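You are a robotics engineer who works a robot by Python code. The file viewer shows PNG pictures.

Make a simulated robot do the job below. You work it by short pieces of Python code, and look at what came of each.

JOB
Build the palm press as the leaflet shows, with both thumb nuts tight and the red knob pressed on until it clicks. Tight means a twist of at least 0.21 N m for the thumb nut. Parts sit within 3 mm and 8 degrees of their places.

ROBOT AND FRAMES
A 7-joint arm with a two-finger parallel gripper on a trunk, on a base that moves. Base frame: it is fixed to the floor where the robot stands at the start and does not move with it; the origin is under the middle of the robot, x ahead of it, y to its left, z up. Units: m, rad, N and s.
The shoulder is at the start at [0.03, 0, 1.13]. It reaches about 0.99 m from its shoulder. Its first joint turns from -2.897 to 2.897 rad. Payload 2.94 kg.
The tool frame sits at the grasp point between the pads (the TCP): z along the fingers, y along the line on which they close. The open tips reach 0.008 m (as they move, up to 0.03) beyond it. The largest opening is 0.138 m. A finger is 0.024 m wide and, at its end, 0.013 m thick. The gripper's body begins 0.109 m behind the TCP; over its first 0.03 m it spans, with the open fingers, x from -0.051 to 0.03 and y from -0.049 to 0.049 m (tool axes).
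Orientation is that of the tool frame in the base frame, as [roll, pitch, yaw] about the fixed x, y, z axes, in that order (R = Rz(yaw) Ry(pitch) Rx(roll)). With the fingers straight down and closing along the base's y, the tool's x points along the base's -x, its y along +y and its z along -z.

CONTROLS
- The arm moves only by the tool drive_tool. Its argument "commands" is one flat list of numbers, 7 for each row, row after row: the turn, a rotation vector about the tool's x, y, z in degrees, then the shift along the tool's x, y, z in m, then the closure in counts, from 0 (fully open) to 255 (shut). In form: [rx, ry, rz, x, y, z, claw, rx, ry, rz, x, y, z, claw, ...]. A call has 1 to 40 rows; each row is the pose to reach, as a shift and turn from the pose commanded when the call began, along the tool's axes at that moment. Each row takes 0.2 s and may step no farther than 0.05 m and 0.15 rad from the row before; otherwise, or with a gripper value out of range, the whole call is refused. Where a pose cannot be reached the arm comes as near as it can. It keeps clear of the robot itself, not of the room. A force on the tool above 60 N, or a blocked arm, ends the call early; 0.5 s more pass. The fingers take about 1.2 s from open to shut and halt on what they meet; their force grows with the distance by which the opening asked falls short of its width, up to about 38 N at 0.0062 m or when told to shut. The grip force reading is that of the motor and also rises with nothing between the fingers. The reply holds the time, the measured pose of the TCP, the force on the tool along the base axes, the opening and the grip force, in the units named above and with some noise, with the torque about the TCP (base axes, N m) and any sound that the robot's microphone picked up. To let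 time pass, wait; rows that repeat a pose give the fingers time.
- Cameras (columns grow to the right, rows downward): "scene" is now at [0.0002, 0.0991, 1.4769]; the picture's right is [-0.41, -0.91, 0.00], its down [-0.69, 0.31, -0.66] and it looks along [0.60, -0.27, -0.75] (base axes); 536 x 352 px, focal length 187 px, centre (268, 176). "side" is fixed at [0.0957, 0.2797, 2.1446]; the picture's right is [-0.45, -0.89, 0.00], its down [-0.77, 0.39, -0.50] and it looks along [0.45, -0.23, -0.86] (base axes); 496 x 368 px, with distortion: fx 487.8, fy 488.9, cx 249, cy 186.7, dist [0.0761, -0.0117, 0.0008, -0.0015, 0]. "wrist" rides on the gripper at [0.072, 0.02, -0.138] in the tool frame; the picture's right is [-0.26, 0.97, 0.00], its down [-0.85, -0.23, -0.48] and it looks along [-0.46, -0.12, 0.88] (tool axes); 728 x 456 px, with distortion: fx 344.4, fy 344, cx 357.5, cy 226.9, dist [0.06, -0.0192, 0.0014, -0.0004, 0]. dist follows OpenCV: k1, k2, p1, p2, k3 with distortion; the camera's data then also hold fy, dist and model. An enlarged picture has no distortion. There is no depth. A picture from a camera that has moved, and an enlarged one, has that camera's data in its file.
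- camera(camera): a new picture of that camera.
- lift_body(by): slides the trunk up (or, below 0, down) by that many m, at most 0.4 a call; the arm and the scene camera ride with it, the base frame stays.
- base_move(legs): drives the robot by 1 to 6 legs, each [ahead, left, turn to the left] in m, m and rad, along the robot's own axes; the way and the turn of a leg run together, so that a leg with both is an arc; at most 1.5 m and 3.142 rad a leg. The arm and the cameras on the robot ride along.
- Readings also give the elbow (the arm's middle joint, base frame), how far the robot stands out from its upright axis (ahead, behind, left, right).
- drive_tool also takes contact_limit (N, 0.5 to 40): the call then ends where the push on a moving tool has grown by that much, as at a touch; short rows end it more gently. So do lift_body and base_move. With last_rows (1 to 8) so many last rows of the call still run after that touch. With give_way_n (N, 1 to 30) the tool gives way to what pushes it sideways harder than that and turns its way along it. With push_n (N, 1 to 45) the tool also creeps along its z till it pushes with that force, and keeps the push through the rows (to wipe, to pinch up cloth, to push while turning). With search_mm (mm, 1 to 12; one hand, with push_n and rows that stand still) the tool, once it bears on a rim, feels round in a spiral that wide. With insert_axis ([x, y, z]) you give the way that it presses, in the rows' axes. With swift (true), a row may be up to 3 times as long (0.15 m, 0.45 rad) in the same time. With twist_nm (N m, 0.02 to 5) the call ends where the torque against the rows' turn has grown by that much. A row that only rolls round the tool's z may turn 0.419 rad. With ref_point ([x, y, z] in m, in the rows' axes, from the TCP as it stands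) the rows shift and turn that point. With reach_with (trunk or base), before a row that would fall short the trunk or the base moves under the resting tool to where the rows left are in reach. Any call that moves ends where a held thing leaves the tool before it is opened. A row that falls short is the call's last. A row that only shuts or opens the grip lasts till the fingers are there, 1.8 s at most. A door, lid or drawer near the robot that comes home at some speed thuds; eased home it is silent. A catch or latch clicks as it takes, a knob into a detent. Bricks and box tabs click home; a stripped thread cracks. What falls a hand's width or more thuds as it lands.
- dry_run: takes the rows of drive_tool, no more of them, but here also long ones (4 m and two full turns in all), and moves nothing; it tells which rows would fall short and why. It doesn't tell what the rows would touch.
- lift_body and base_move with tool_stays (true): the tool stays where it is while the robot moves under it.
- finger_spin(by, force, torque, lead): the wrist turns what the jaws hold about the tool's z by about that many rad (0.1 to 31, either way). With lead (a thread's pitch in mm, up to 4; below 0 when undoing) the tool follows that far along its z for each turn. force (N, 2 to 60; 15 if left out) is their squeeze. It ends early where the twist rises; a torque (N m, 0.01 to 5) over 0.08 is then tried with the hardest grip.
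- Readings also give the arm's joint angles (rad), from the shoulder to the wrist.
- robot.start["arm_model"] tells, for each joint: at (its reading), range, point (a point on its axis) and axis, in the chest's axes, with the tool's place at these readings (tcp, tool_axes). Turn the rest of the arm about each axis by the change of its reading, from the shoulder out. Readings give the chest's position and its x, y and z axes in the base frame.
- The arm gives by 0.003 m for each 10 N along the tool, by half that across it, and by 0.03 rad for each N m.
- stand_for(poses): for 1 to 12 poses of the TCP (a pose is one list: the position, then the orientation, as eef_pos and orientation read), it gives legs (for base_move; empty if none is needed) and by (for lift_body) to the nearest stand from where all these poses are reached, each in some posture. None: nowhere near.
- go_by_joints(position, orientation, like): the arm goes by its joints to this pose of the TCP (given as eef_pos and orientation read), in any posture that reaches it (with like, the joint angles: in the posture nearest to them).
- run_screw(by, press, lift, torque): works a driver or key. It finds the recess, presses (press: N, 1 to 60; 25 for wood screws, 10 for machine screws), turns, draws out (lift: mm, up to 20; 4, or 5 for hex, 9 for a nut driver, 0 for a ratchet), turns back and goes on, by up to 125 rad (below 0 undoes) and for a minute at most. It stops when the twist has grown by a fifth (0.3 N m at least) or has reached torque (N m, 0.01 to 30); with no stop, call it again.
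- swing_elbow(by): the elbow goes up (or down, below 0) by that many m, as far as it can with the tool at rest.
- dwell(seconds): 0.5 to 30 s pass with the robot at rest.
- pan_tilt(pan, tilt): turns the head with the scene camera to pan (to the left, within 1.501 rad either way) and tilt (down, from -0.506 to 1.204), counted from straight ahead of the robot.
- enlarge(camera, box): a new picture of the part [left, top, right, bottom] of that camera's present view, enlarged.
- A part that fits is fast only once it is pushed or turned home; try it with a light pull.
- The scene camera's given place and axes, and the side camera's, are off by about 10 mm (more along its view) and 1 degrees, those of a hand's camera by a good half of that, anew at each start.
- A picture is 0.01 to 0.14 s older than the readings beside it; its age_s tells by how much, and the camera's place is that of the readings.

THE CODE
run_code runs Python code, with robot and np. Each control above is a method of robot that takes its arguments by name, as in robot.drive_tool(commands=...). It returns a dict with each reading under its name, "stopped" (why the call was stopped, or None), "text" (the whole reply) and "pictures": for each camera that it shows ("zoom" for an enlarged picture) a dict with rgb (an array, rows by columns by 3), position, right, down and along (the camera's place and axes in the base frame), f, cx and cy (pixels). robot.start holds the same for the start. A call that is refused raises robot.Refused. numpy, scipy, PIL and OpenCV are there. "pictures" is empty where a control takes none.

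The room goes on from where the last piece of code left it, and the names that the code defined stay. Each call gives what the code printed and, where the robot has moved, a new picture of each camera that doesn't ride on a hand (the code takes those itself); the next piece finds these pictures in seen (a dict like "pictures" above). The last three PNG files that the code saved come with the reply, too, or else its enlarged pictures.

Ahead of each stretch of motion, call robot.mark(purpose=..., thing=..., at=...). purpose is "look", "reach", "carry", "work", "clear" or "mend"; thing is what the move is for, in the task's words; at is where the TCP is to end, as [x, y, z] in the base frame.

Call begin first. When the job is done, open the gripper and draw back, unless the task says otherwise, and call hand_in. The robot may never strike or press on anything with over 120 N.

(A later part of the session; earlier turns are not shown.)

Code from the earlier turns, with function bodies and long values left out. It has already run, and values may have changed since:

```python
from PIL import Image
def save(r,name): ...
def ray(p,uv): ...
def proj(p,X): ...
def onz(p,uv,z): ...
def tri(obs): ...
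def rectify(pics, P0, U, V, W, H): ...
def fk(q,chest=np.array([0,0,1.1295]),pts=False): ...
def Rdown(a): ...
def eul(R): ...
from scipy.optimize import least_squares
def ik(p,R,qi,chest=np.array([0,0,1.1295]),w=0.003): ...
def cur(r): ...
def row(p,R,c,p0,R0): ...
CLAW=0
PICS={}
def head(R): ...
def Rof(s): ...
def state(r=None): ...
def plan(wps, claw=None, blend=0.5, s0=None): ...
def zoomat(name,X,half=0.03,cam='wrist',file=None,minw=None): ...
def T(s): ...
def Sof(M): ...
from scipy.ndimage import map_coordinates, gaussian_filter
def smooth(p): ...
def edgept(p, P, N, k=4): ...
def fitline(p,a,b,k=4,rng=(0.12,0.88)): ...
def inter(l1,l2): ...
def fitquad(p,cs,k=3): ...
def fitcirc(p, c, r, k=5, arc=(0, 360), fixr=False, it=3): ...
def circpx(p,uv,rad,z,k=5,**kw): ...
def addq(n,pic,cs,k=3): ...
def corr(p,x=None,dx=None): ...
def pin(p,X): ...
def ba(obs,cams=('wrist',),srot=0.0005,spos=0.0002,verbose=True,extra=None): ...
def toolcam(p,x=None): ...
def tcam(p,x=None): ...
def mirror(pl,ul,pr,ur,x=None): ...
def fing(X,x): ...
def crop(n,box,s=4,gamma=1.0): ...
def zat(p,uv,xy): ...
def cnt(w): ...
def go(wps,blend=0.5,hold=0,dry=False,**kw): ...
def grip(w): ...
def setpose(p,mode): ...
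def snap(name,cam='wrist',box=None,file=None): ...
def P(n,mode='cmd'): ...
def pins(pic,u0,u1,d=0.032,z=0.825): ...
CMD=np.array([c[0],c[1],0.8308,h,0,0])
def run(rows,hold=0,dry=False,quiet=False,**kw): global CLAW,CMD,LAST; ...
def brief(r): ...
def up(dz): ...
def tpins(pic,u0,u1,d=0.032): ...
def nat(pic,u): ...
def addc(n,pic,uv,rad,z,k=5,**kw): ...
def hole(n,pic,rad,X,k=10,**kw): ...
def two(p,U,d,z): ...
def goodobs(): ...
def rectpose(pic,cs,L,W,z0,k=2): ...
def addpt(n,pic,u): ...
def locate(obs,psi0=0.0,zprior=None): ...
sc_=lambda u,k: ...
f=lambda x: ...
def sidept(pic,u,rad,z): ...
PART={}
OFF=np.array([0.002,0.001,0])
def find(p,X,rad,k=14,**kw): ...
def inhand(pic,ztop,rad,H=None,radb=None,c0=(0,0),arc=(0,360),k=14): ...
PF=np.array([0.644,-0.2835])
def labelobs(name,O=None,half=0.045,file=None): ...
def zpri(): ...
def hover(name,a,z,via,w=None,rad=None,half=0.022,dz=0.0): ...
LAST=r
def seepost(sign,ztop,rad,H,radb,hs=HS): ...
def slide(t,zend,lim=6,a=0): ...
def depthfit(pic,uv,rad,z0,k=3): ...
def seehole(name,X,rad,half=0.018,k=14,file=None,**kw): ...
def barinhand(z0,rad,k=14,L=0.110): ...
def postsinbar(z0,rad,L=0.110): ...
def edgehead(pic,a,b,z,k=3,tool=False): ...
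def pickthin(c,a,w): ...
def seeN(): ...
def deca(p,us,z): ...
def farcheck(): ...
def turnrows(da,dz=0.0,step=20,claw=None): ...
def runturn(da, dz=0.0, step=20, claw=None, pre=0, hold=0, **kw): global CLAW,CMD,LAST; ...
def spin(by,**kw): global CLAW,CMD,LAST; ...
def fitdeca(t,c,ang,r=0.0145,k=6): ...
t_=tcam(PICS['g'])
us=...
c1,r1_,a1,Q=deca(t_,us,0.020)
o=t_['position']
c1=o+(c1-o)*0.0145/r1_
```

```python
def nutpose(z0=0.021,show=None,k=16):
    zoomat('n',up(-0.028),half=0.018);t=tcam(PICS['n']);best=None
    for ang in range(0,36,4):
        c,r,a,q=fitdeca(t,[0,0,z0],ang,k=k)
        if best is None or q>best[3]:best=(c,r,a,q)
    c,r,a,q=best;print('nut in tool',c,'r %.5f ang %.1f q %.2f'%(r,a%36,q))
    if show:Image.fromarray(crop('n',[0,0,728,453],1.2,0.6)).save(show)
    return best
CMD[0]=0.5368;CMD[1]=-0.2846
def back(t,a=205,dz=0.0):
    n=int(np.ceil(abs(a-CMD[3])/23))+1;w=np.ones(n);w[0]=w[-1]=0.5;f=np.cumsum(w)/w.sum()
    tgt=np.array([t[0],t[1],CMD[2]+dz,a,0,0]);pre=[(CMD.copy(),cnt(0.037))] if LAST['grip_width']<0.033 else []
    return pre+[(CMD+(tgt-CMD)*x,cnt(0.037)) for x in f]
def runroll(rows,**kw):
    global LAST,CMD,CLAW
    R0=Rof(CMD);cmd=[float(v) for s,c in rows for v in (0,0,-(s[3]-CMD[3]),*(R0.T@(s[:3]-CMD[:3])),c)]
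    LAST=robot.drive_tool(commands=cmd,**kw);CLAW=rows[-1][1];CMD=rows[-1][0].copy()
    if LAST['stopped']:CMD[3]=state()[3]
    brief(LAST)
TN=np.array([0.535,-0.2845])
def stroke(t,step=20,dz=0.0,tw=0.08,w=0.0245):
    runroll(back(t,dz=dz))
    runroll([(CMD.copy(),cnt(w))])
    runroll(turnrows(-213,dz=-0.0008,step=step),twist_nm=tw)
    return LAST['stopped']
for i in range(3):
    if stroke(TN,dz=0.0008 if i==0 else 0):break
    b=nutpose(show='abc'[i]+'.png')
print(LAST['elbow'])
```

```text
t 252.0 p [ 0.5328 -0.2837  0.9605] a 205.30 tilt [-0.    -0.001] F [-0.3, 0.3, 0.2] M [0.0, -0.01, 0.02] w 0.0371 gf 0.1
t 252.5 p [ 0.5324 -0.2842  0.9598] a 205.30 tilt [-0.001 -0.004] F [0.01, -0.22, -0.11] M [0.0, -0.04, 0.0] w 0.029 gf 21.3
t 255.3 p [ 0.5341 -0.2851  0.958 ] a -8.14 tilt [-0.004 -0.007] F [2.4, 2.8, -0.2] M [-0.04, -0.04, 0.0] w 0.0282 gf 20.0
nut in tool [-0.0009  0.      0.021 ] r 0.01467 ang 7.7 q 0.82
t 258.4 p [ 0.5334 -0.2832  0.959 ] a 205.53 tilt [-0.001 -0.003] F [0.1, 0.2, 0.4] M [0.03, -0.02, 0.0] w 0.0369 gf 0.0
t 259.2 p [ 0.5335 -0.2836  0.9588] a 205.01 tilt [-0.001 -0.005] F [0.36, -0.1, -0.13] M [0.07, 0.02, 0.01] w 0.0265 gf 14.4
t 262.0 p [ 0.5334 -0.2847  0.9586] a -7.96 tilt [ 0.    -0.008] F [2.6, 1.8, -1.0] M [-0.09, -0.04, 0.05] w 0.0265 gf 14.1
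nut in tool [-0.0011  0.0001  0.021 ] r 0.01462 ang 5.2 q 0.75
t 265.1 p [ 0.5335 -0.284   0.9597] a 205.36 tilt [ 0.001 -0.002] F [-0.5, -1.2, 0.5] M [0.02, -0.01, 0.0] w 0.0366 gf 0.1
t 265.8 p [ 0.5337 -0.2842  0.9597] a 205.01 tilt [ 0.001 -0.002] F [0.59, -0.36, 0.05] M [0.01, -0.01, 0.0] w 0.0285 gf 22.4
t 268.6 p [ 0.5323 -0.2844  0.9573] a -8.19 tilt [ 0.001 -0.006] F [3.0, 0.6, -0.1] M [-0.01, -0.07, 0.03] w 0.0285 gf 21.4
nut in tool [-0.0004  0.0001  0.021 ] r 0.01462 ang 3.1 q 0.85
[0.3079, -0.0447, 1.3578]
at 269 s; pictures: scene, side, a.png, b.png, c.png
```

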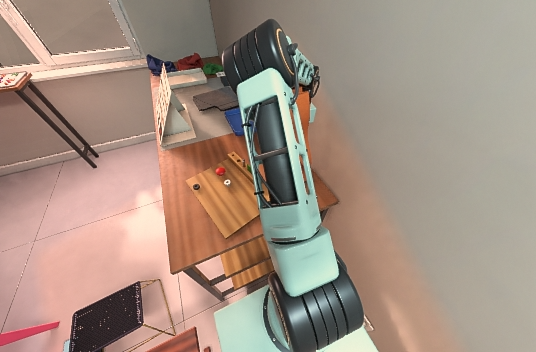

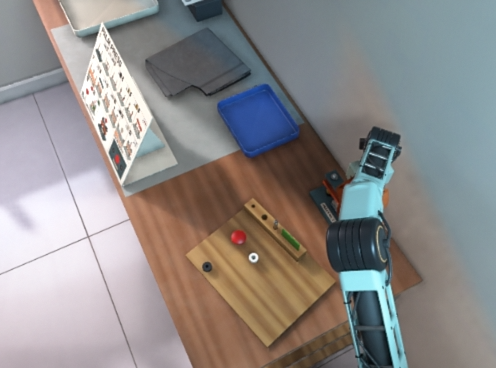

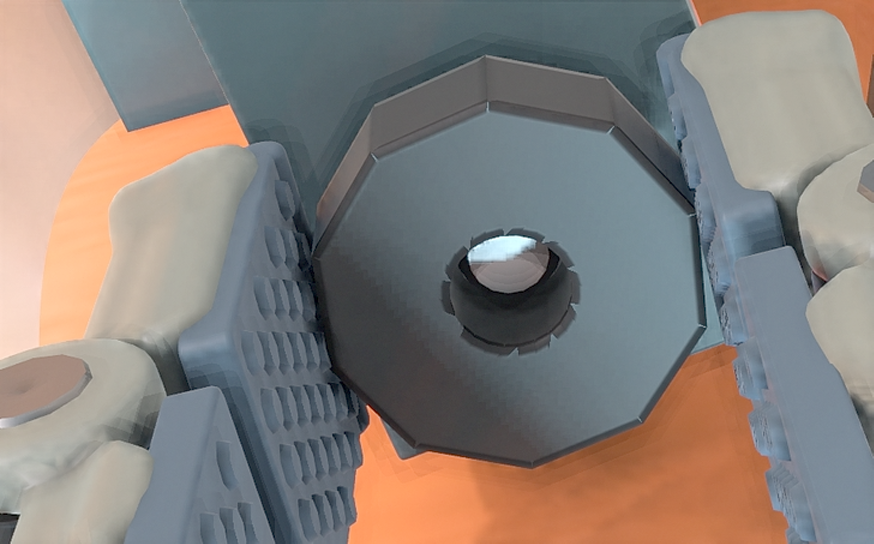

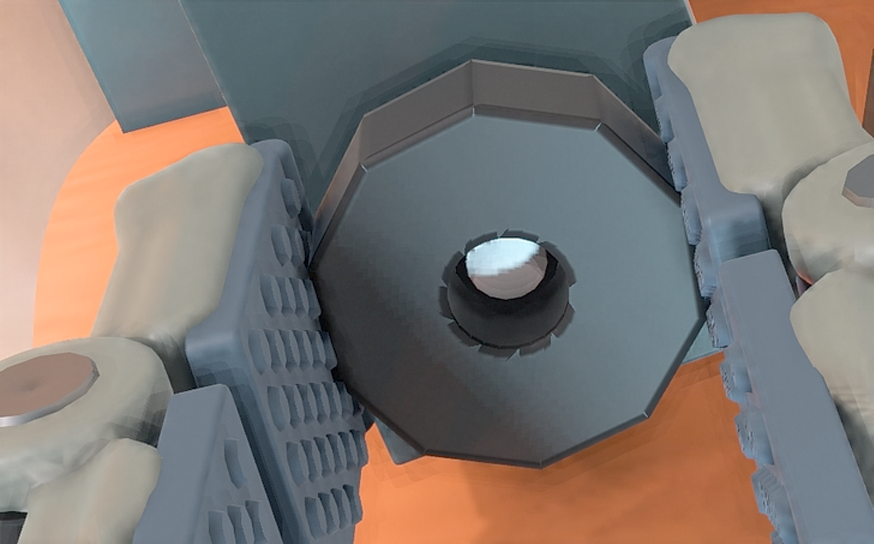

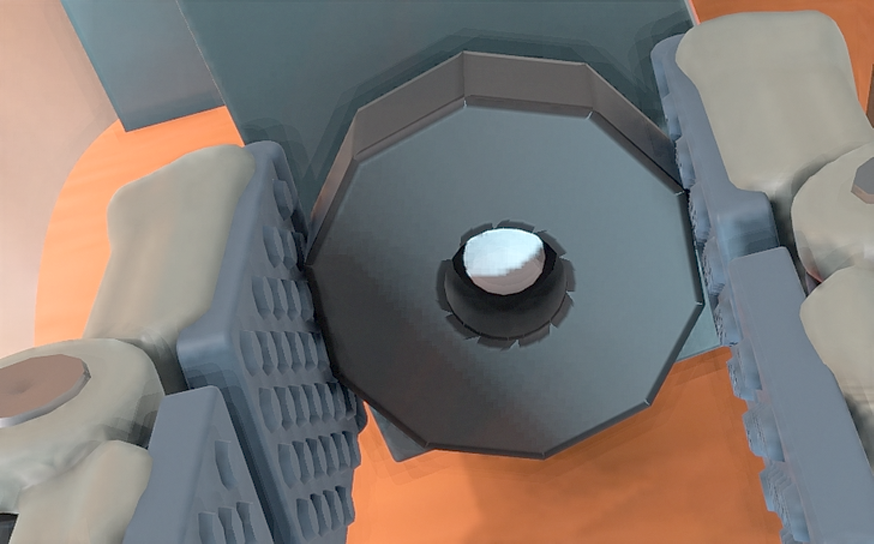

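```python
runroll(back(TN+[0.0003,0.0003],dz=0.0005))
spin(3.6,force=15,torque=0.32,lead=1.25)
print(LAST['text'])
b=nutpose(show='a.png')
```

```text
t 271.6 p [ 0.5341 -0.284   0.958 ] a 205.30 tilt [ 0.002 -0.002] F [0.8, -0.2, 0.0] M [-0.03, 0.0, -0.01] w 0.0364 gf 0.0
t 279.3 p [ 0.5339 -0.2834  0.9573] a -1.15 tilt [ 0.    -0.004] F [0.07, 0.0, 0.05] M [0.0, 0.01, 0.0] w 0.0436 gf 0.0
    ['fingers rolled: 3.595', 'strokes: 2']
    took 7.7 s elbow [0.3075, -0.0452, 1.3602] j7 2.29
time_s: 279.3
eef_pos: [0.5339, -0.2834, 0.9573]
orientation: [3.142, -0.004, -0.02]
wrist_force: [-0.2, -0.3, 0.5]
mean force: [0.07, 0.0, 0.05]
moment: [0.0, 0.01, 0.0]
grip_width: 0.0436
finger_force: 0.0
joint angles: [0.087, 0.822, -0.695, 1.407, 0.555, 1.108, 2.29]
elbow: [0.3075, -0.0452, 1.3602]
trunk travel left (down, up): [-0.354, 0.1]
robot x, y, heading: [-0.0038, 0.0021, 0.001]
stands out: [0.63, 0.283, 0.283, 0.334]
chest position: [0.0001, 0.0002, 1.1329]
chest axes: [[1.0, 0.0, 0.0], [0.0, 1.0, 0.0], [0.0, 0.0, 1.0]]
head pan, tilt: [-0.421, 0.855]
fingers rolled: 3.595
strokes: 2
nut in tool [-0.0006  0.0002  0.021 ] r 0.01459 ang 0.7 q 0.82
at 279 s; pictures: scene, side, a.png
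```

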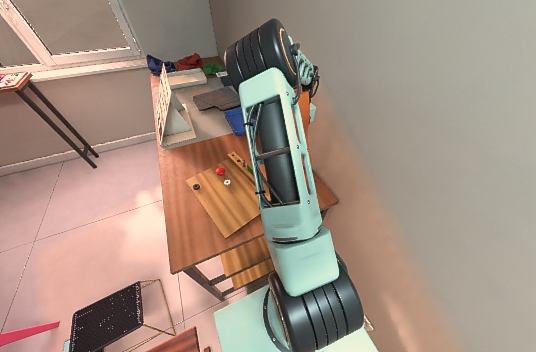

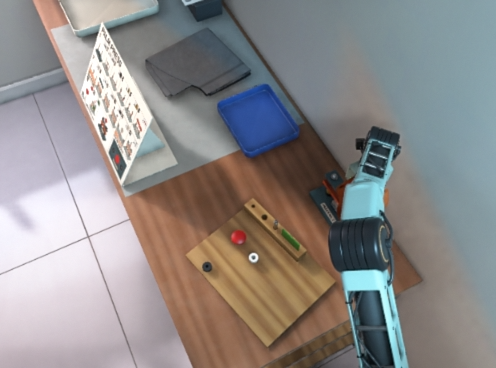

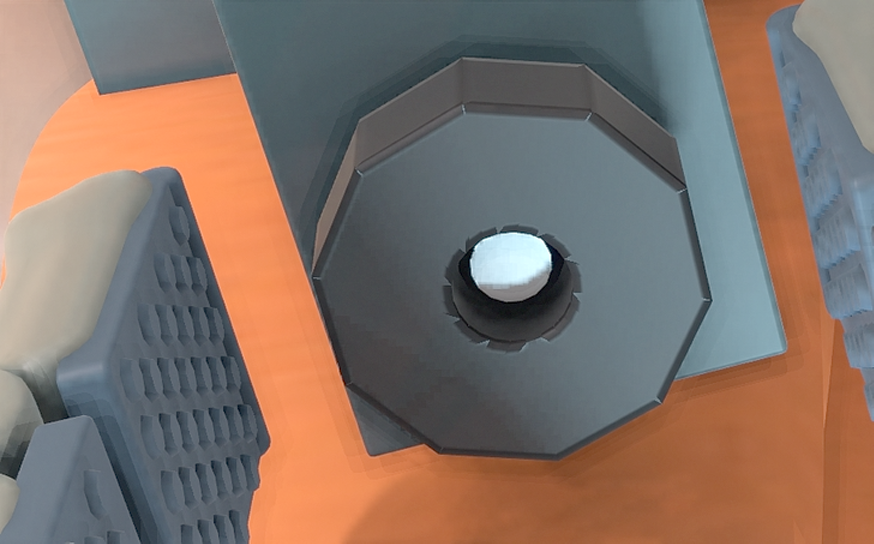

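```python
def tipdepth(b):
    t=tcam(PICS['n']);c=b[0];best=None
    for d in np.arange(0.002,0.009,0.00025):
        th=np.radians(np.linspace(130,260,27));u=np.stack([np.cos(th),np.sin(th),0*th],1)
        Pp=proj(t,c+[0,0,d]+0.003*u);N=proj(t,c+[0,0,d]+0.0031*u)-Pp;N/=np.linalg.norm(N,axis=1)[:,None]
        im=smooth(t).mean(2);g=(map_coordinates(im,(Pp-N)[:,::-1].T,order=1)-map_coordinates(im,(Pp+N)[:,::-1].T,order=1)).mean()
        if best is None or g>best[0]:best=(g,d)
    print('post tip below nut top %.4f'%best[1]);return best[1]
tipdepth(b)
runroll(back(TN+[0.0003,0.0003],dz=0.0))
spin(3.6,force=15,torque=0.32,lead=1.25)
if state()[3]<120:b=nutpose(show='a.png');tipdepth(b)
```

```text
post tip below nut top 0.0043
t 281.7 p [ 0.5348 -0.2849  0.9564] a 204.96 tilt [-0.002 -0.006] F [-0.3, -0.1, -0.3] M [-0.01, -0.02, 0.0] w 0.0368 gf 0.1
t 289.4 p [ 0.5341 -0.2839  0.9548] a -1.32 tilt [-0.002  0.   ] F [-0.21, -0.17, -0.17] M [0.03, 0.03, 0.01] w 0.0407 gf 0.0
    ['fingers rolled: 3.595', 'strokes: 2']
    took 7.7 s elbow [0.3103, -0.0444, 1.359] j7 2.295
nut in tool [-0.0009  0.      0.021 ] r 0.01424 ang 23.4 q 0.68
post tip below nut top 0.0045
at 289 s; pictures: scene, side, a.png
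```

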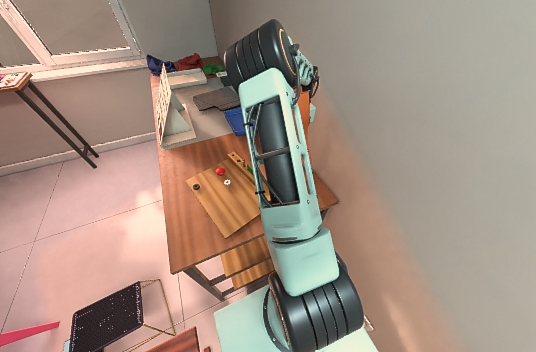

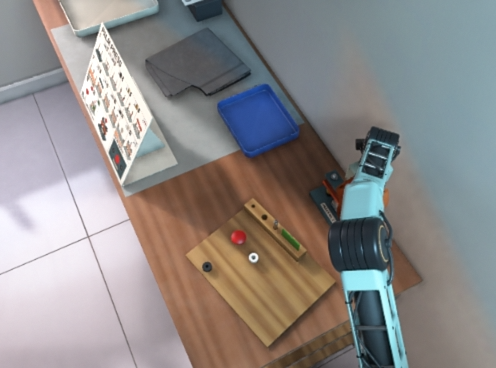

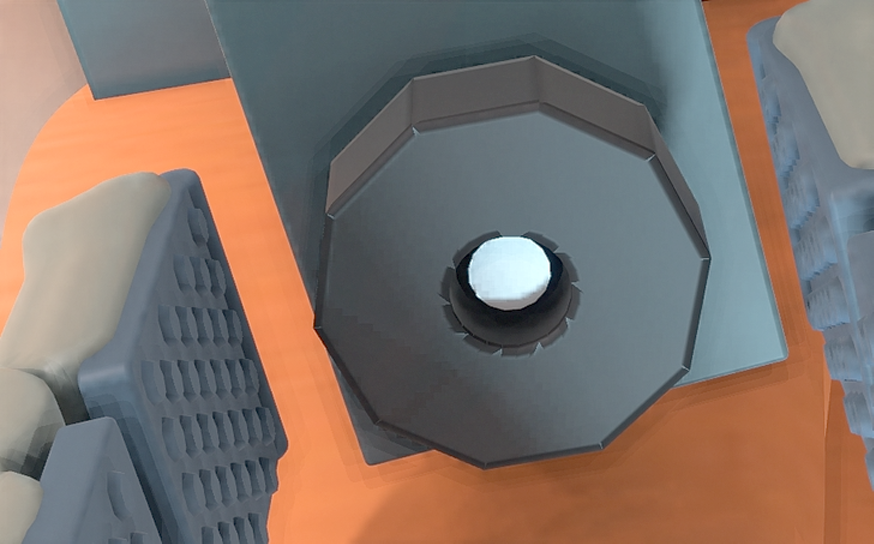

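```python
runroll(back(TN+[0.0003,0.0003],dz=0.0015))
spin(3.6,force=15,torque=0.32,lead=1.25)
if state()[3]<120:b=nutpose(show='a.png');tipdepth(b)
```

```text
t 291.9 p [ 0.5325 -0.2842  0.9591] a 205.19 tilt [-0.002 -0.001] F [-0.5, -0.3, 0.2] M [-0.02, 0.01, 0.02] w 0.0366 gf 0.1
t 306.6 p [ 0.5328 -0.2842  0.9577] a 113.45 tilt [0.002 0.   ] F [0.0, 0.0, 0.04] M [0.03, -0.02, 0.0] w 0.0427 gf 0.0
    ['fingers rolled: 2.182', 'strokes: 3', 'stopped: the twist at the wrist rose to the torque asked for']
    took 14.7 s elbow [0.2758, -0.099, 1.3825] j7 0.513
nut in tool [0.0001 0.0002 0.021 ] r 0.01446 ang 31.9 q 0.97
post tip below nut top 0.0033
at 307 s; pictures: scene, side, a.png
```

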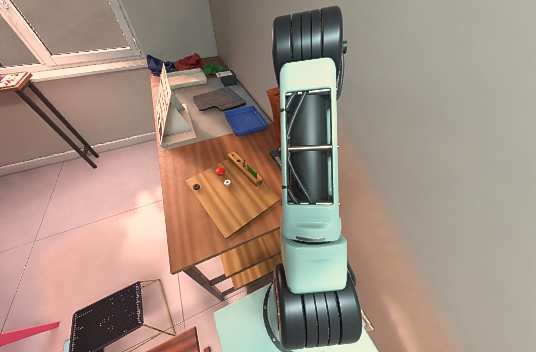

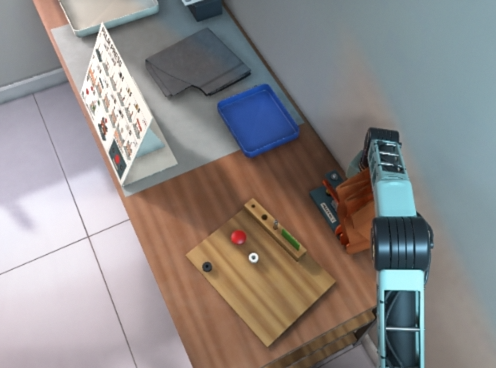

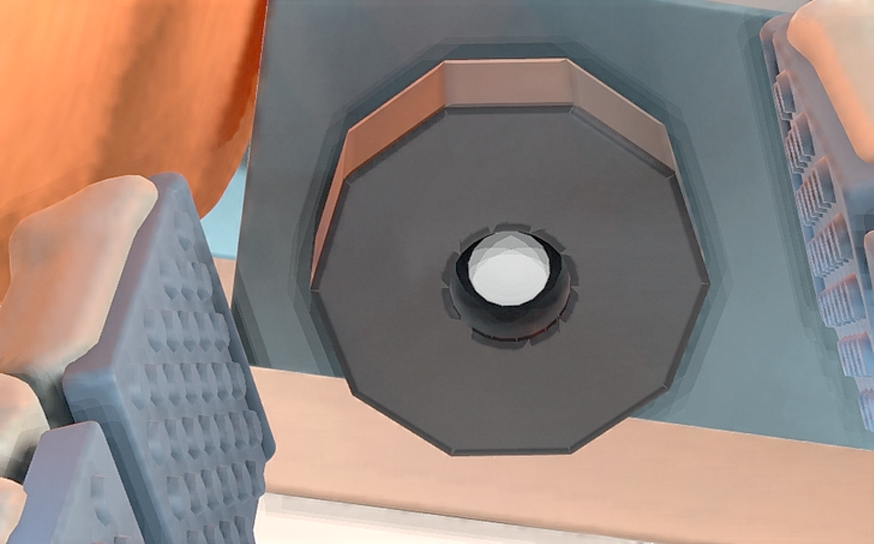

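```python
CMD[:2]=state()[:2]+[0.0013,-0.0005]
robot.mark(purpose='clear',thing='thumb nut',at=list(up(0.03)))
PART['nutB'][2]=0.8205;c=PART['nutB']+OFF
robot.mark(purpose='reach',thing='second thumb nut',at=[c[0],c[1],0.843])
c=hover('nutB',105,0.870,[(up(0.035),113,0.14),([0.56,-0.10,0.975],110,0.24,cnt(0.039)),([c[0]-0.003,c[1]-0.025,0.915],105,0.24)],half=0.022)
b=nutpose(z0=state()[2]-0.8205,show='a.png',k=22)
```

```text
t 310.0 p [0.5968 0.1552 0.8721] a 105.48 tilt [-0.001  0.003] F [0.4, -1.0, 0.3] M [0.0, -0.01, -0.02] w 0.0389 gf 0.1
    err [-0.0023  0.0001  0.0021  0.4815 -0.001   0.0035]
nut in tool [-0.0014  0.0008  0.0516] r 0.01460 ang 0.9 q 0.90
at 310 s; pictures: scene, side, b.png, a.png
```

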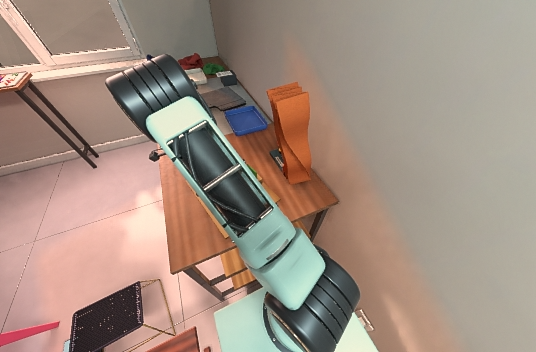

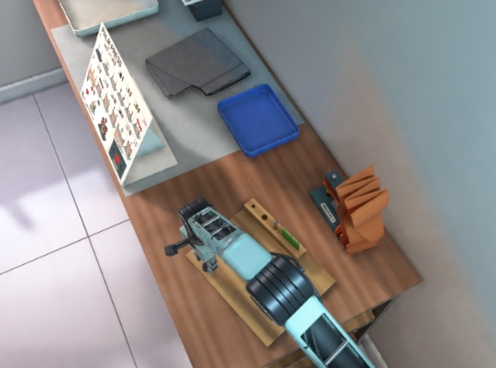

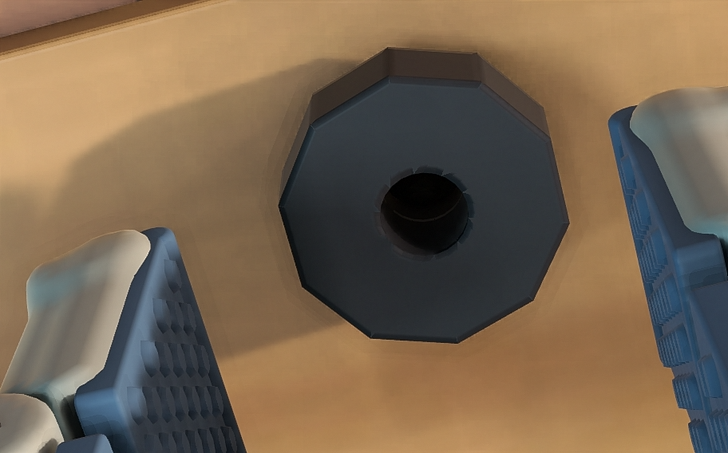

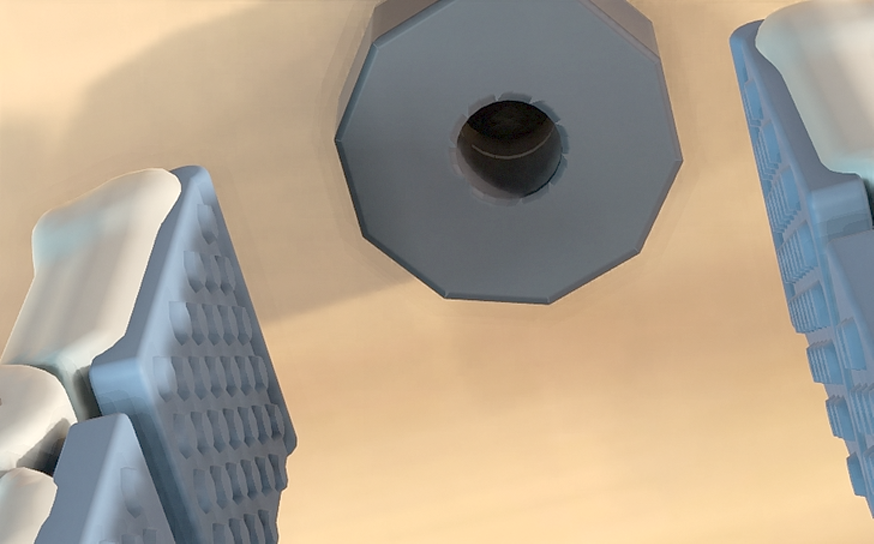

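```python
d=Rof(CMD)@np.array([-0.0009,0.0008,0]);t=CMD[:2]+d[:2]
go([([t[0],t[1],0.8422],104.5,0.05)],blend=0.3)
grip(0.0235)
b=nutpose(show='c.png')
if LAST['finger_force']>8 and abs(b[1]-0.0145)<0.0003:
    robot.mark(purpose='carry',thing='second thumb nut',at=[PF[0],PF[1],0.962])
    go([(up(0.04),104.5,0.08),([0.62,-0.02,0.945],106,0.15),([0.64,-0.235,0.985],110,0.15),([0.6445,-0.2847,0.975],110,0.07)],blend=0.7)
    print(LAST['joint angles'],LAST['elbow'])
    b=nutpose();zoomat('g',up(-0.04),half=0.024,file='a.png');snap('w',file='b.png')
```

```text
t 311.2 p [0.5989 0.1545 0.844 ] a 104.97 tilt [0.001 0.003] F [0.1, -0.1, -0.5] M [0.0, -0.01, 0.01] w 0.0389 gf 0.1
    err [-0.0012  0.0001  0.0018  0.466   0.0013  0.003 ]
t 312.3 p [0.599  0.1545 0.8438] a 104.39 tilt [-0.     0.002] F [0.05, 0.02, 0.23] M [-0.01, -0.03, -0.01] w 0.027 gf 18.7
    err [-0.0011  0.0001  0.0016 -0.1071 -0.0004  0.0015]
nut in tool [-0.0006  0.0002  0.021 ] r 0.01456 ang 32.0 q 0.85
t 317.6 p [ 0.6449 -0.2848  0.9756] a 110.07 tilt [-0.001 -0.001] F [-0.4, -0.5, -0.1] M [0.01, 0.0, -0.04] w 0.027 gf 17.8
    err [ 0.0004 -0.0001  0.0006  0.0652 -0.0007 -0.0009]
[0.347, 1.045, -0.237, 0.749, 0.208, 1.363, 0.709] [0.3352, -0.1175, 1.2854]
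nut in tool [-0.0007  0.0001  0.021 ] r 0.01447 ang 31.9 q 0.80
at 318 s; pictures: scene, side, c.png, a.png, b.png
```

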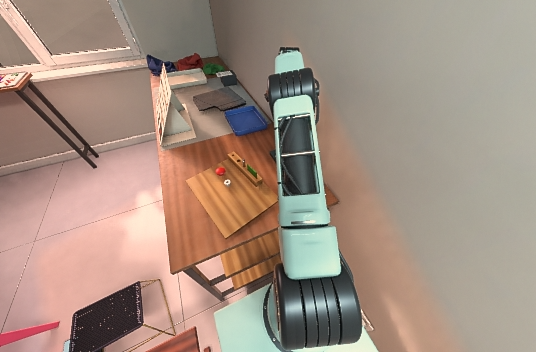

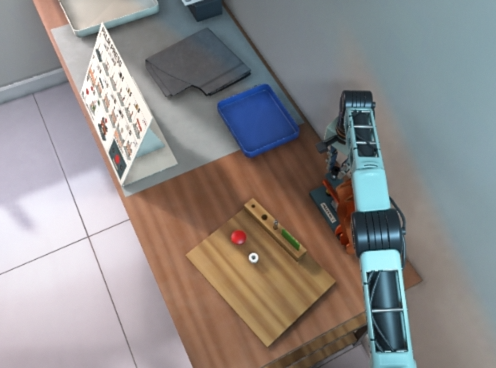

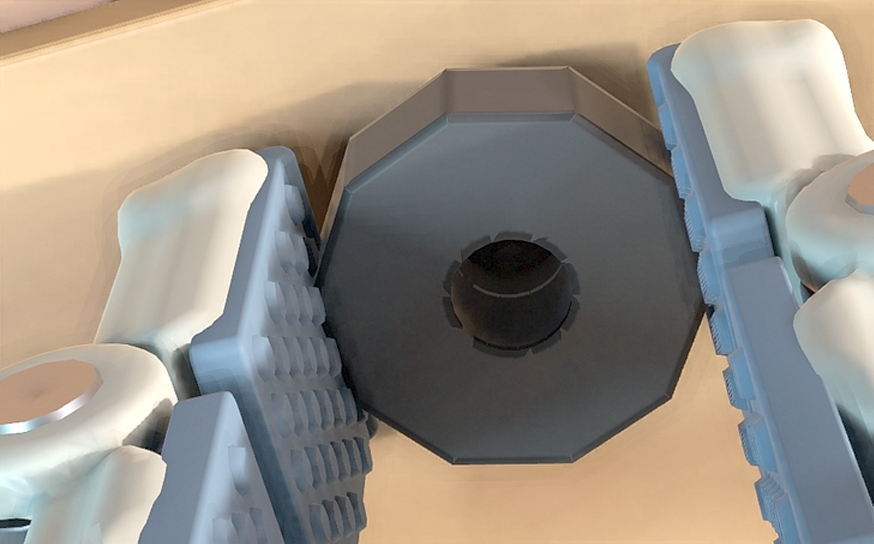

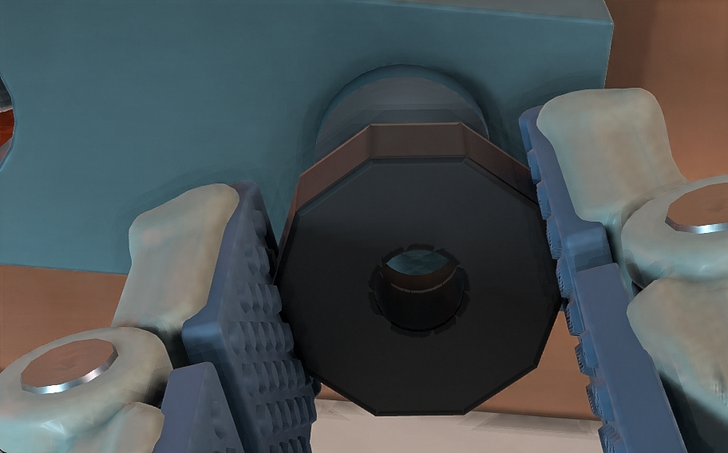

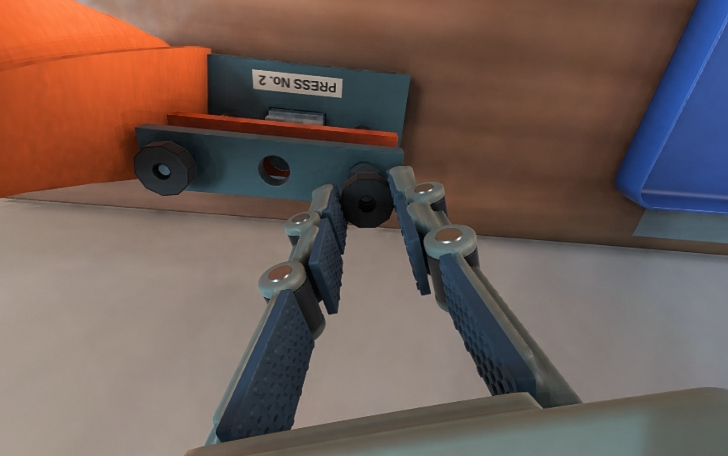

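```python
O=locate(labelobs('L',half=0.04),zprior=zpri());X=O[:3]+[0.055,0,0];print('far post',X)
p=P('g');ws=fitcirc(p,onz(p,(402,158),O[2]+0.1012),0.010,6,arc=(45,150),fixr=True);print('washer',ws)
pos=(X[:2]+ws[0][:2])/2
M=T(np.r_[CMD[:3],state()[3:]]);nb=(M@np.array([b[0][0],b[0][1],0.035,1]))[:2];d=pos-nb;print(d)
t=CMD[:2]+d*0.85
go([([t[0],t[1],0.971],110,0.015),([t[0],t[1],0.952],110,0.012)],blend=0.1,contact_limit=4)
b=nutpose(show='a.png')
```

```text
press at [ 0.5891 -0.2843  0.8192] psi -0.09 res [ 0.3  0.4 -0.3 -0.1 -0.1 -0.2  0.1 -0.2 -0.4  0.8]
far post [ 0.6441 -0.2843  0.8192]
washer (array([ 0.6438, -0.2844,  0.9204]), 0.01, np.float64(0.9583333333333334))
[-0.0009  0.0009]
t 319.5 p [ 0.6439 -0.2829  0.9623] a 110.07 tilt [-0.    -0.003] F [0.6, -0.8, -0.4] M [-0.01, 0.01, -0.04] w 0.027 gf 18.5
    ["stopped in row 7: the force on the tool changed by as much as was asked; the commanded pose now lies on the row's line, as far along as the tool got"]
    err [ 0.0002  0.001   0.      0.0653 -0.     -0.0028]
nut in tool [-0.0006  0.0002  0.021 ] r 0.01451 ang 32.6 q 0.78
at 320 s; pictures: scene, side, a.png
```

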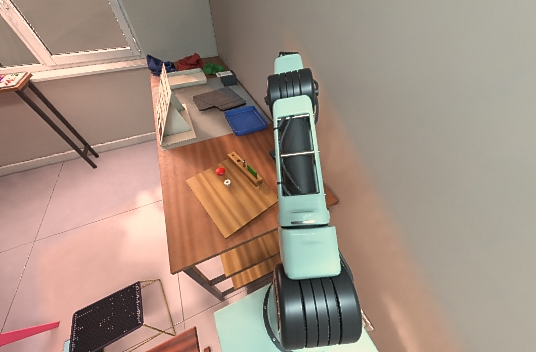

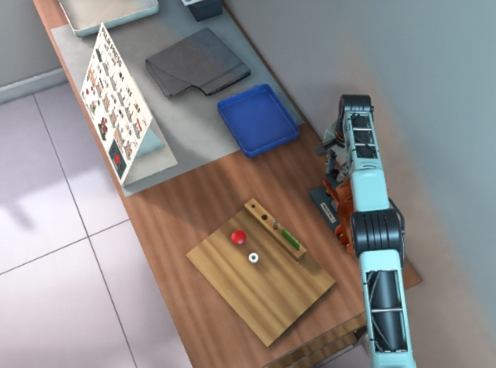

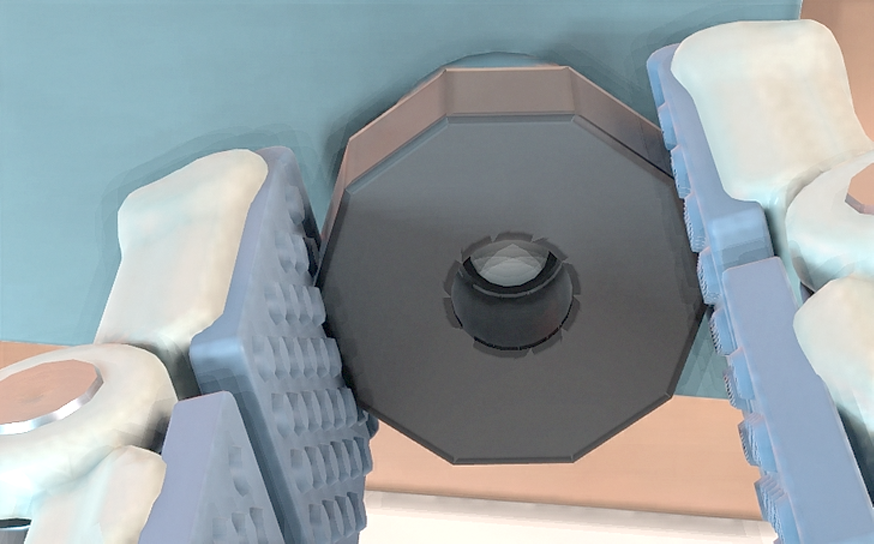

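```python
def tipdepth(b):
    t=tcam(PICS['n']);c=b[0];best=None;im=smooth(t).mean(2)
    for d in np.arange(0.002,0.011,0.00025):
        th=np.radians(np.linspace(140,250,27));u=np.stack([np.cos(th),np.sin(th),0*th],1)
        Pp=proj(t,c+[0,0,d]+0.003*u);N=proj(t,c+[0,0,d]+0.0031*u)-Pp;N/=np.linalg.norm(N,axis=1)[:,None]
        g=(map_coordinates(im,(Pp-N)[:,::-1].T,order=1)-map_coordinates(im,(Pp+N)[:,::-1].T,order=1)).mean()
        if best is None or g>best[0]:best=(g,d)
    print('post tip below nut top %.4f'%best[1]);return best[1]
tipdepth(b)
robot.mark(purpose='work',thing='second thumb nut',at=list(CMD[:3]))
runturn(-118,step=14,pre=2,hold=1,push_n=5)
b=nutpose();tipdepth(b)
TF=np.array([0.6442,-0.2844])
CMD[2]-=0.0017
for i in range(3):
    if stroke(TF,dz=(0.0022 if i==0 else 0),w=0.0238):break
    b=nutpose(show='abc'[i]+'.png');tipdepth(b)
print(CMD,LAST['elbow'],LAST['joint angles'])
```

```text
post tip below nut top 0.0083
t 322.3 p [ 0.6443 -0.2845  0.9616] a -7.68 tilt [-0.004 -0.005] F [1.0, -0.7, 4.6] M [0.02, -0.01, -0.02] w 0.027 gf 18.0
    err [ 0.0006 -0.0006  0.      0.3217 -0.0044 -0.0055] elbow [0.35, -0.0927, 1.2729] j7 2.655
nut in tool [-0.0011  0.0002  0.021 ] r 0.01415 ang 31.3 q 0.75
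post tip below nut top 0.0088
t 325.8 p [ 0.6435 -0.2827  0.9602] a 205.30 tilt [-0.001  0.004] F [-0.8, 0.6, -0.2] M [0.0, -0.03, 0.02] w 0.0371 gf 0.0
t 326.6 p [ 0.644  -0.2838  0.96  ] a 205.19 tilt [-0.003  0.001] F [0.91, -1.37, -0.09] M [0.02, -0.02, 0.0] w 0.0286 gf 24.7
t 329.4 p [ 0.6428 -0.2848  0.9595] a -7.96 tilt [-0.002  0.   ] F [-0.6, -2.8, -0.5] M [-0.02, 0.0, 0.08] w 0.0286 gf 24.4
nut in tool [-0.0008  0.0003  0.021 ] r 0.01426 ang 30.3 q 0.65
post tip below nut top 0.0080
t 332.5 p [ 0.6429 -0.2831  0.959 ] a 205.65 tilt [0.002 0.002] F [0.6, 0.1, 0.9] M [0.01, 0.0, -0.02] w 0.0366 gf 0.1
t 333.5 p [ 0.6431 -0.2836  0.9588] a 205.13 tilt [0.001 0.002] F [0.2, -0.59, -0.06] M [0.0, 0.01, 0.01] w 0.0287 gf 22.4
t 336.3 p [ 0.6439 -0.2838  0.959 ] a -8.19 tilt [-0.    -0.005] F [2.1, -2.5, -0.5] M [0.08, -0.01, 0.04] w 0.0287 gf 21.9
nut in tool [-0.0008  0.0001  0.021 ] r 0.01460 ang 25.7 q 0.82
post tip below nut top 0.0063
t 339.9 p [ 0.6437 -0.2833  0.9594] a 205.19 tilt [ 0.001 -0.002] F [-0.4, -0.5, -0.1] M [0.0, 0.0, -0.01] w 0.0371 gf 0.0
t 340.7 p [ 0.6438 -0.2835  0.9594] a 205.19 tilt [ 0.002 -0.003] F [0.55, -0.7, 0.07] M [-0.02, -0.04, 0.0] w 0.0283 gf 21.2
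t 343.5 p [ 0.644  -0.2838  0.9587] a -7.91 tilt [-0.001 -0.001] F [3.2, -2.9, 0.0] M [-0.09, -0.04, 0.0] w 0.0267 gf 17.1
nut in tool [-0.0012 -0.      0.021 ] r 0.01431 ang 10.7 q 0.70
post tip below nut top 0.0068
[ 0.6442 -0.2844  0.9597 -8.      0.      0.    ] [0.3476, -0.0992, 1.2759] [0.246, 1.089, -0.517, 0.775, 0.466, 1.361, 2.672]
at 343 s; pictures: scene, side, a.png, b.png, c.png
```

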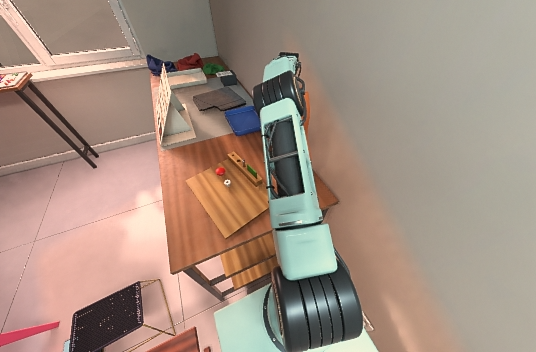

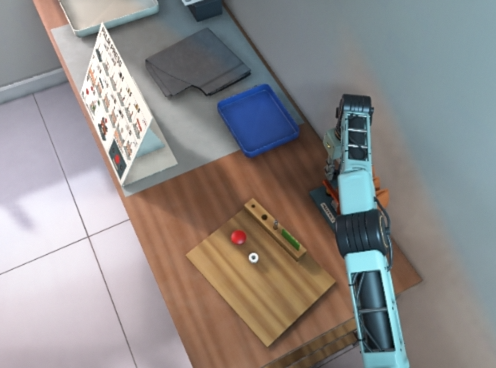

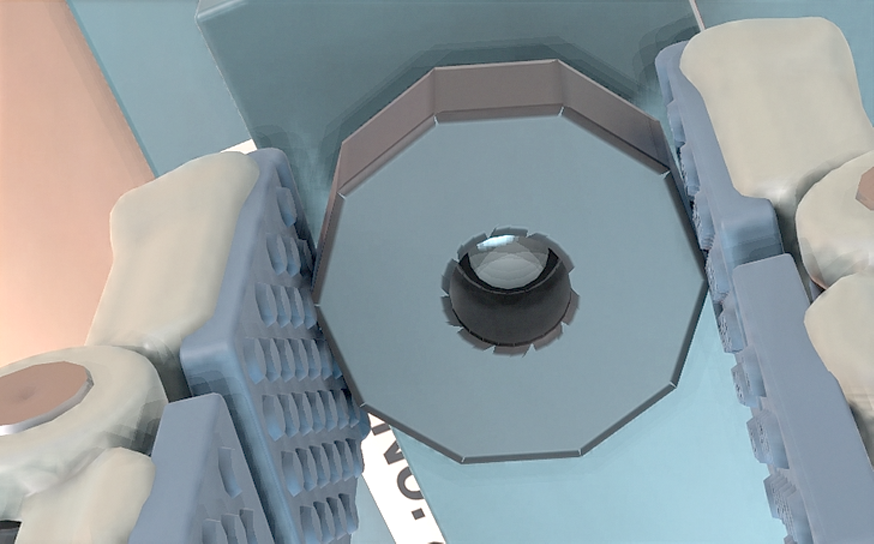

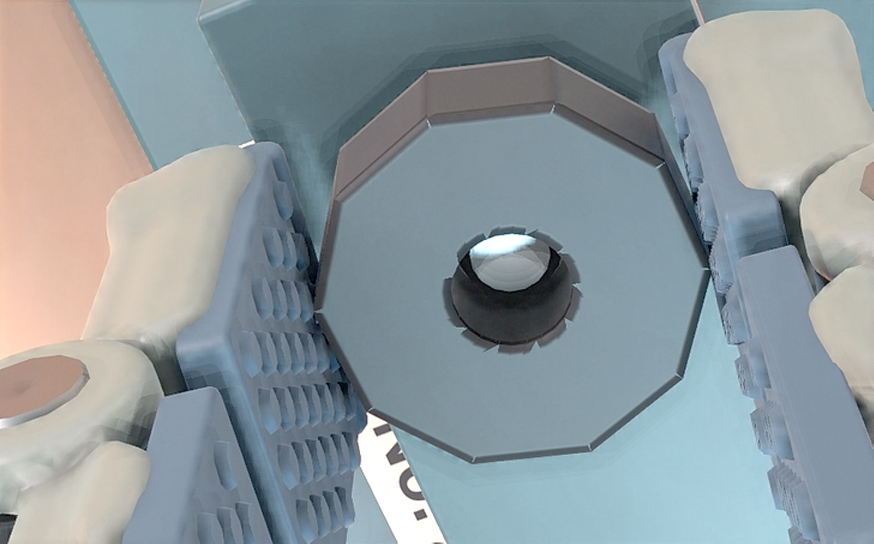

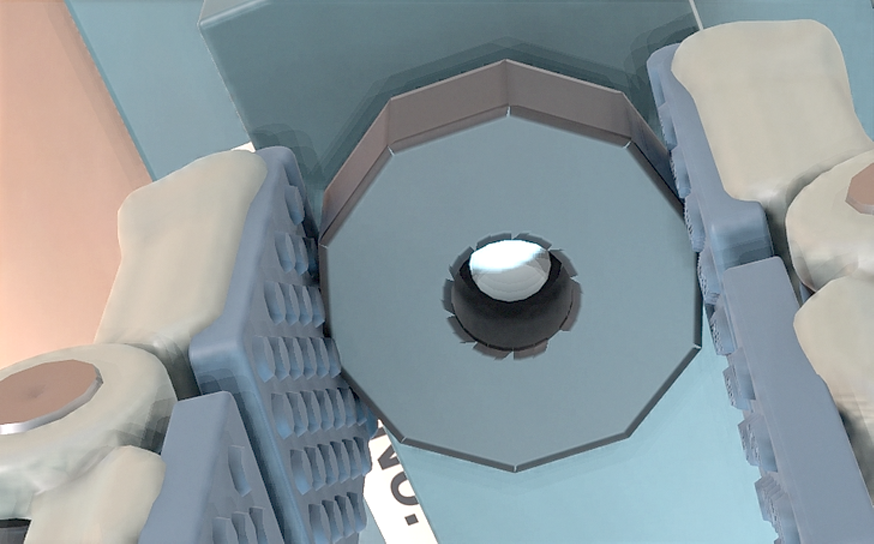

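```python
for i in range(3):
    if stroke(TF+[0.0002,-0.0002],w=0.0238):break
    b=nutpose(show='a.png');dep=tipdepth(b)
for i in range(3):
    runroll(back(TF+[0.0002,-0.0002],dz=0.0003))
    spin(3.6,force=15,torque=0.32,lead=1.25)
    if 'twist' in LAST['text'] or LAST['stopped']:break
    b=nutpose(show='b.png');dep=tipdepth(b)
b=nutpose(show='c.png');dep=tipdepth(b)
```

```text
t 346.6 p [ 0.6436 -0.2835  0.957 ] a 205.42 tilt [-0.001  0.001] F [-0.3, 0.3, 0.7] M [-0.01, -0.03, -0.02] w 0.0362 gf 0.0
t 347.4 p [ 0.6428 -0.2833  0.9581] a 205.01 tilt [-0.002 -0.001] F [0.3, -0.47, 0.11] M [-0.05, 0.03, 0.03] w 0.0285 gf 21.7
t 350.1 p [ 0.6435 -0.2833  0.9583] a -7.91 tilt [-0.002 -0.001] F [0.1, -1.7, -0.4] M [-0.04, 0.0, 0.04] w 0.0285 gf 21.7
nut in tool [-0.0008  0.0001  0.021 ] r 0.01418 ang 11.4 q 0.70
post tip below nut top 0.0060
t 353.1 p [ 0.6432 -0.2846  0.9584] a 205.36 tilt [ 0.002 -0.   ] F [1.0, 0.2, 0.2] M [0.02, -0.01, 0.03] w 0.0364 gf 0.0
t 354.3 p [ 0.6437 -0.283   0.9583] a 205.24 tilt [ 0.002 -0.   ] F [0.22, -1.36, 0.0] M [-0.03, -0.03, 0.02] w 0.0289 gf 22.0
t 357.1 p [ 0.6438 -0.2834  0.9576] a -7.79 tilt [-0.     0.003] F [1.0, -0.2, 0.5] M [-0.01, -0.01, 0.05] w 0.0289 gf 21.8
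nut in tool [-0.0005  0.0002  0.021 ] r 0.01410 ang 8.2 q 0.70
post tip below nut top 0.0053
t 360.2 p [ 0.6441 -0.2833  0.9575] a 205.36 tilt [-0.     0.002] F [0.4, 0.1, -0.5] M [0.02, 0.0, 0.01] w 0.0373 gf 0.0
t 360.9 p [ 0.6441 -0.2833  0.9574] a 205.36 tilt [-0.001 -0.   ] F [0.66, -0.34, 0.1] M [-0.05, -0.04, -0.01] w 0.0286 gf 20.9
t 363.7 p [ 0.6444 -0.2844  0.9563] a -7.74 tilt [-0.002 -0.007] F [2.7, 0.0, 0.2] M [0.0, -0.07, -0.01] w 0.0268 gf 16.8
nut in tool [-0.0014  0.0001  0.021 ] r 0.01461 ang 31.8 q 0.65
post tip below nut top 0.0035
t 366.7 p [ 0.6437 -0.2833  0.9568] a 205.36 tilt [0.004 0.001] F [0.1, 0.1, -0.2] M [0.01, 0.0, 0.0] w 0.0366 gf 0.0
t 379.8 p [ 0.6443 -0.2831  0.9565] a 170.91 tilt [ 0.001 -0.   ] F [-0.03, -0.02, 0.17] M [-0.03, -0.01, -0.02] w 0.0427 gf 0.0
    ['fingers rolled: 1.518', 'strokes: 3', 'stopped: the twist at the wrist rose to the torque asked for']
    took 13.1 s elbow [0.3289, -0.1386, 1.2826] j7 -0.29
nut in tool [-0.0003  0.0002  0.021 ] r 0.01457 ang 13.9 q 1.00
post tip below nut top 0.0033
at 380 s; pictures: scene, side, a.png, c.png
```

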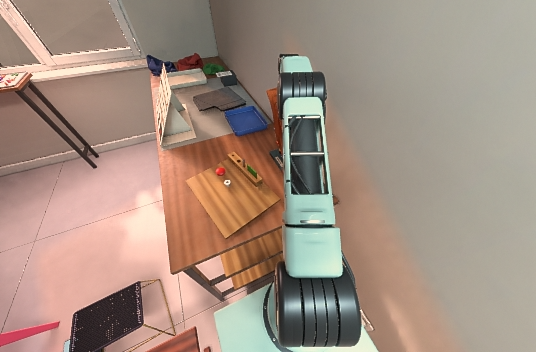

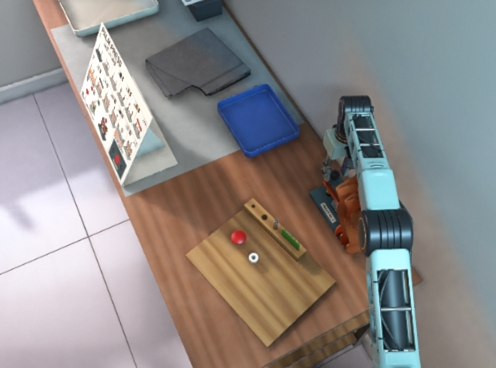

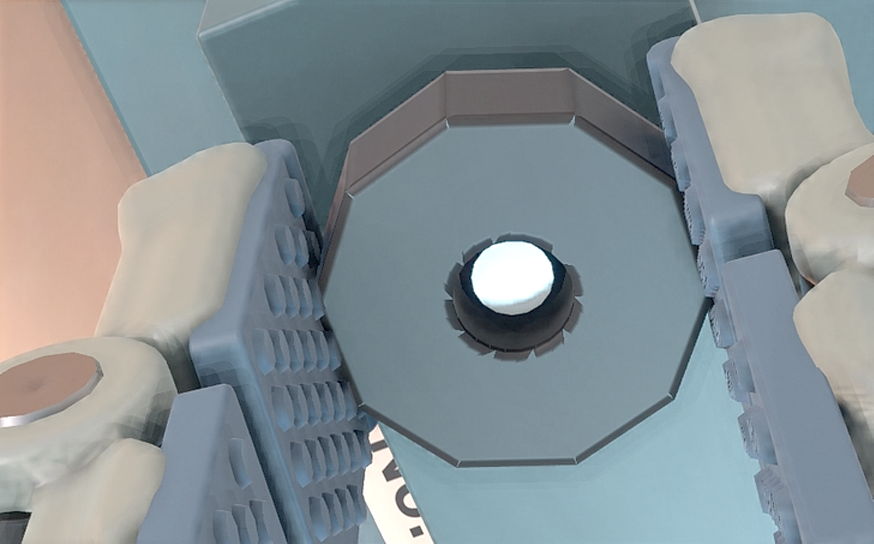

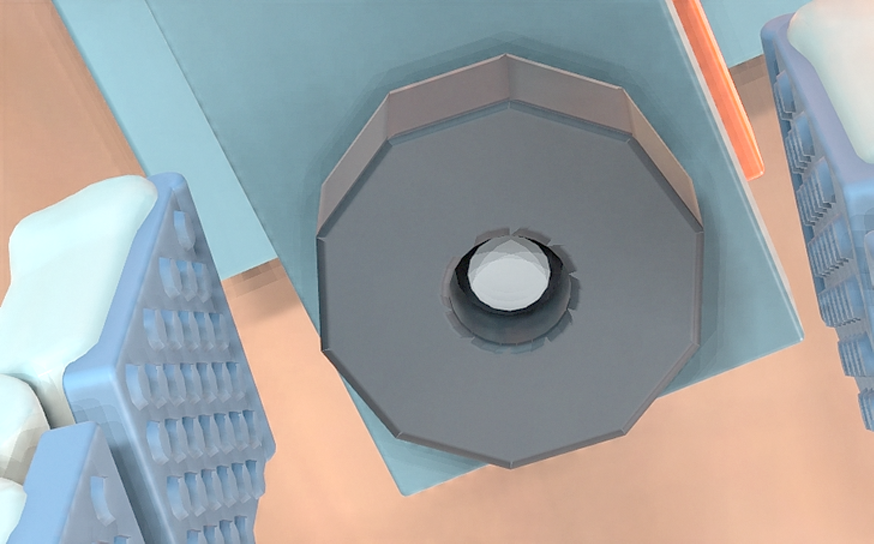

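```python
X,e=tri([(P('w25white','pic'),(327,273)),(P('w39white','pic'),(255,150)),(P('w8e','pic'),(149.3,339.6))]);print(X,e)
p=P('w25white','pic');top=fitcirc(p,onz(p,(327,273),X[2]),0.013,3);print(top,fitcirc(p,top[0],0.00635,3))
cc=top[0];u=(p['position']-cc)[:2];u/=np.linalg.norm(u)
print('head underside',zat(p,(326,149),cc[:2]+0.013*u),'stem foot',zat(p,(322,105),cc[:2]+0.0092*u))
PART['white']=X
CMD[:2]=state()[:2]+[0.0008,-0.0008]
robot.mark(purpose='clear',thing='second thumb nut',at=list(up(0.03)))
c=PART['white']+OFF
robot.mark(purpose='reach',thing='white guide bush',at=[c[0],c[1],0.85])
c=hover('white',90,0.878,[(up(0.035),171,0.14),([0.61,-0.13,0.975],125,0.24,cnt(0.037)),([c[0]+0.003,c[1]-0.02,0.92],90,0.24)],half=0.022)
dz=CMD[2]-state()[2];p=P('h')
top=find(p,[c[0],c[1],X[2]+dz],0.013,k=25);print(top)
```

```text
[0.5576 0.0239 0.8246] [np.float64(0.0014092902712829146), np.float64(0.0017079229522388084), np.float64(0.0027601611696623537)]
(array([0.5561, 0.0249, 0.8246]), np.float64(0.013118674952925404), np.float64(0.875)) (array([0.5561, 0.0249, 0.8246]), np.float64(0.00642065300553539), np.float64(1.0))
head underside (np.float64(0.8157614598586196), np.float64(0.0008073664327433801)) stem foot (np.float64(0.8034967709138338), np.float64(0.0006426184872849776))
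t 383.4 p [0.558  0.0263 0.8785] a 90.01 tilt [ 0.003 -0.002] F [0.2, -0.8, -0.6] M [0.02, -0.01, -0.02] w 0.0368 gf 0.0
    err [-0.0016  0.0014  0.0005  0.0115  0.003  -0.0016]
(array([0.5614, 0.0253, 0.8241]), np.float64(0.012622186790459618), np.float64(0.4861111111111111))
at 383 s; pictures: scene, side, b.png
```

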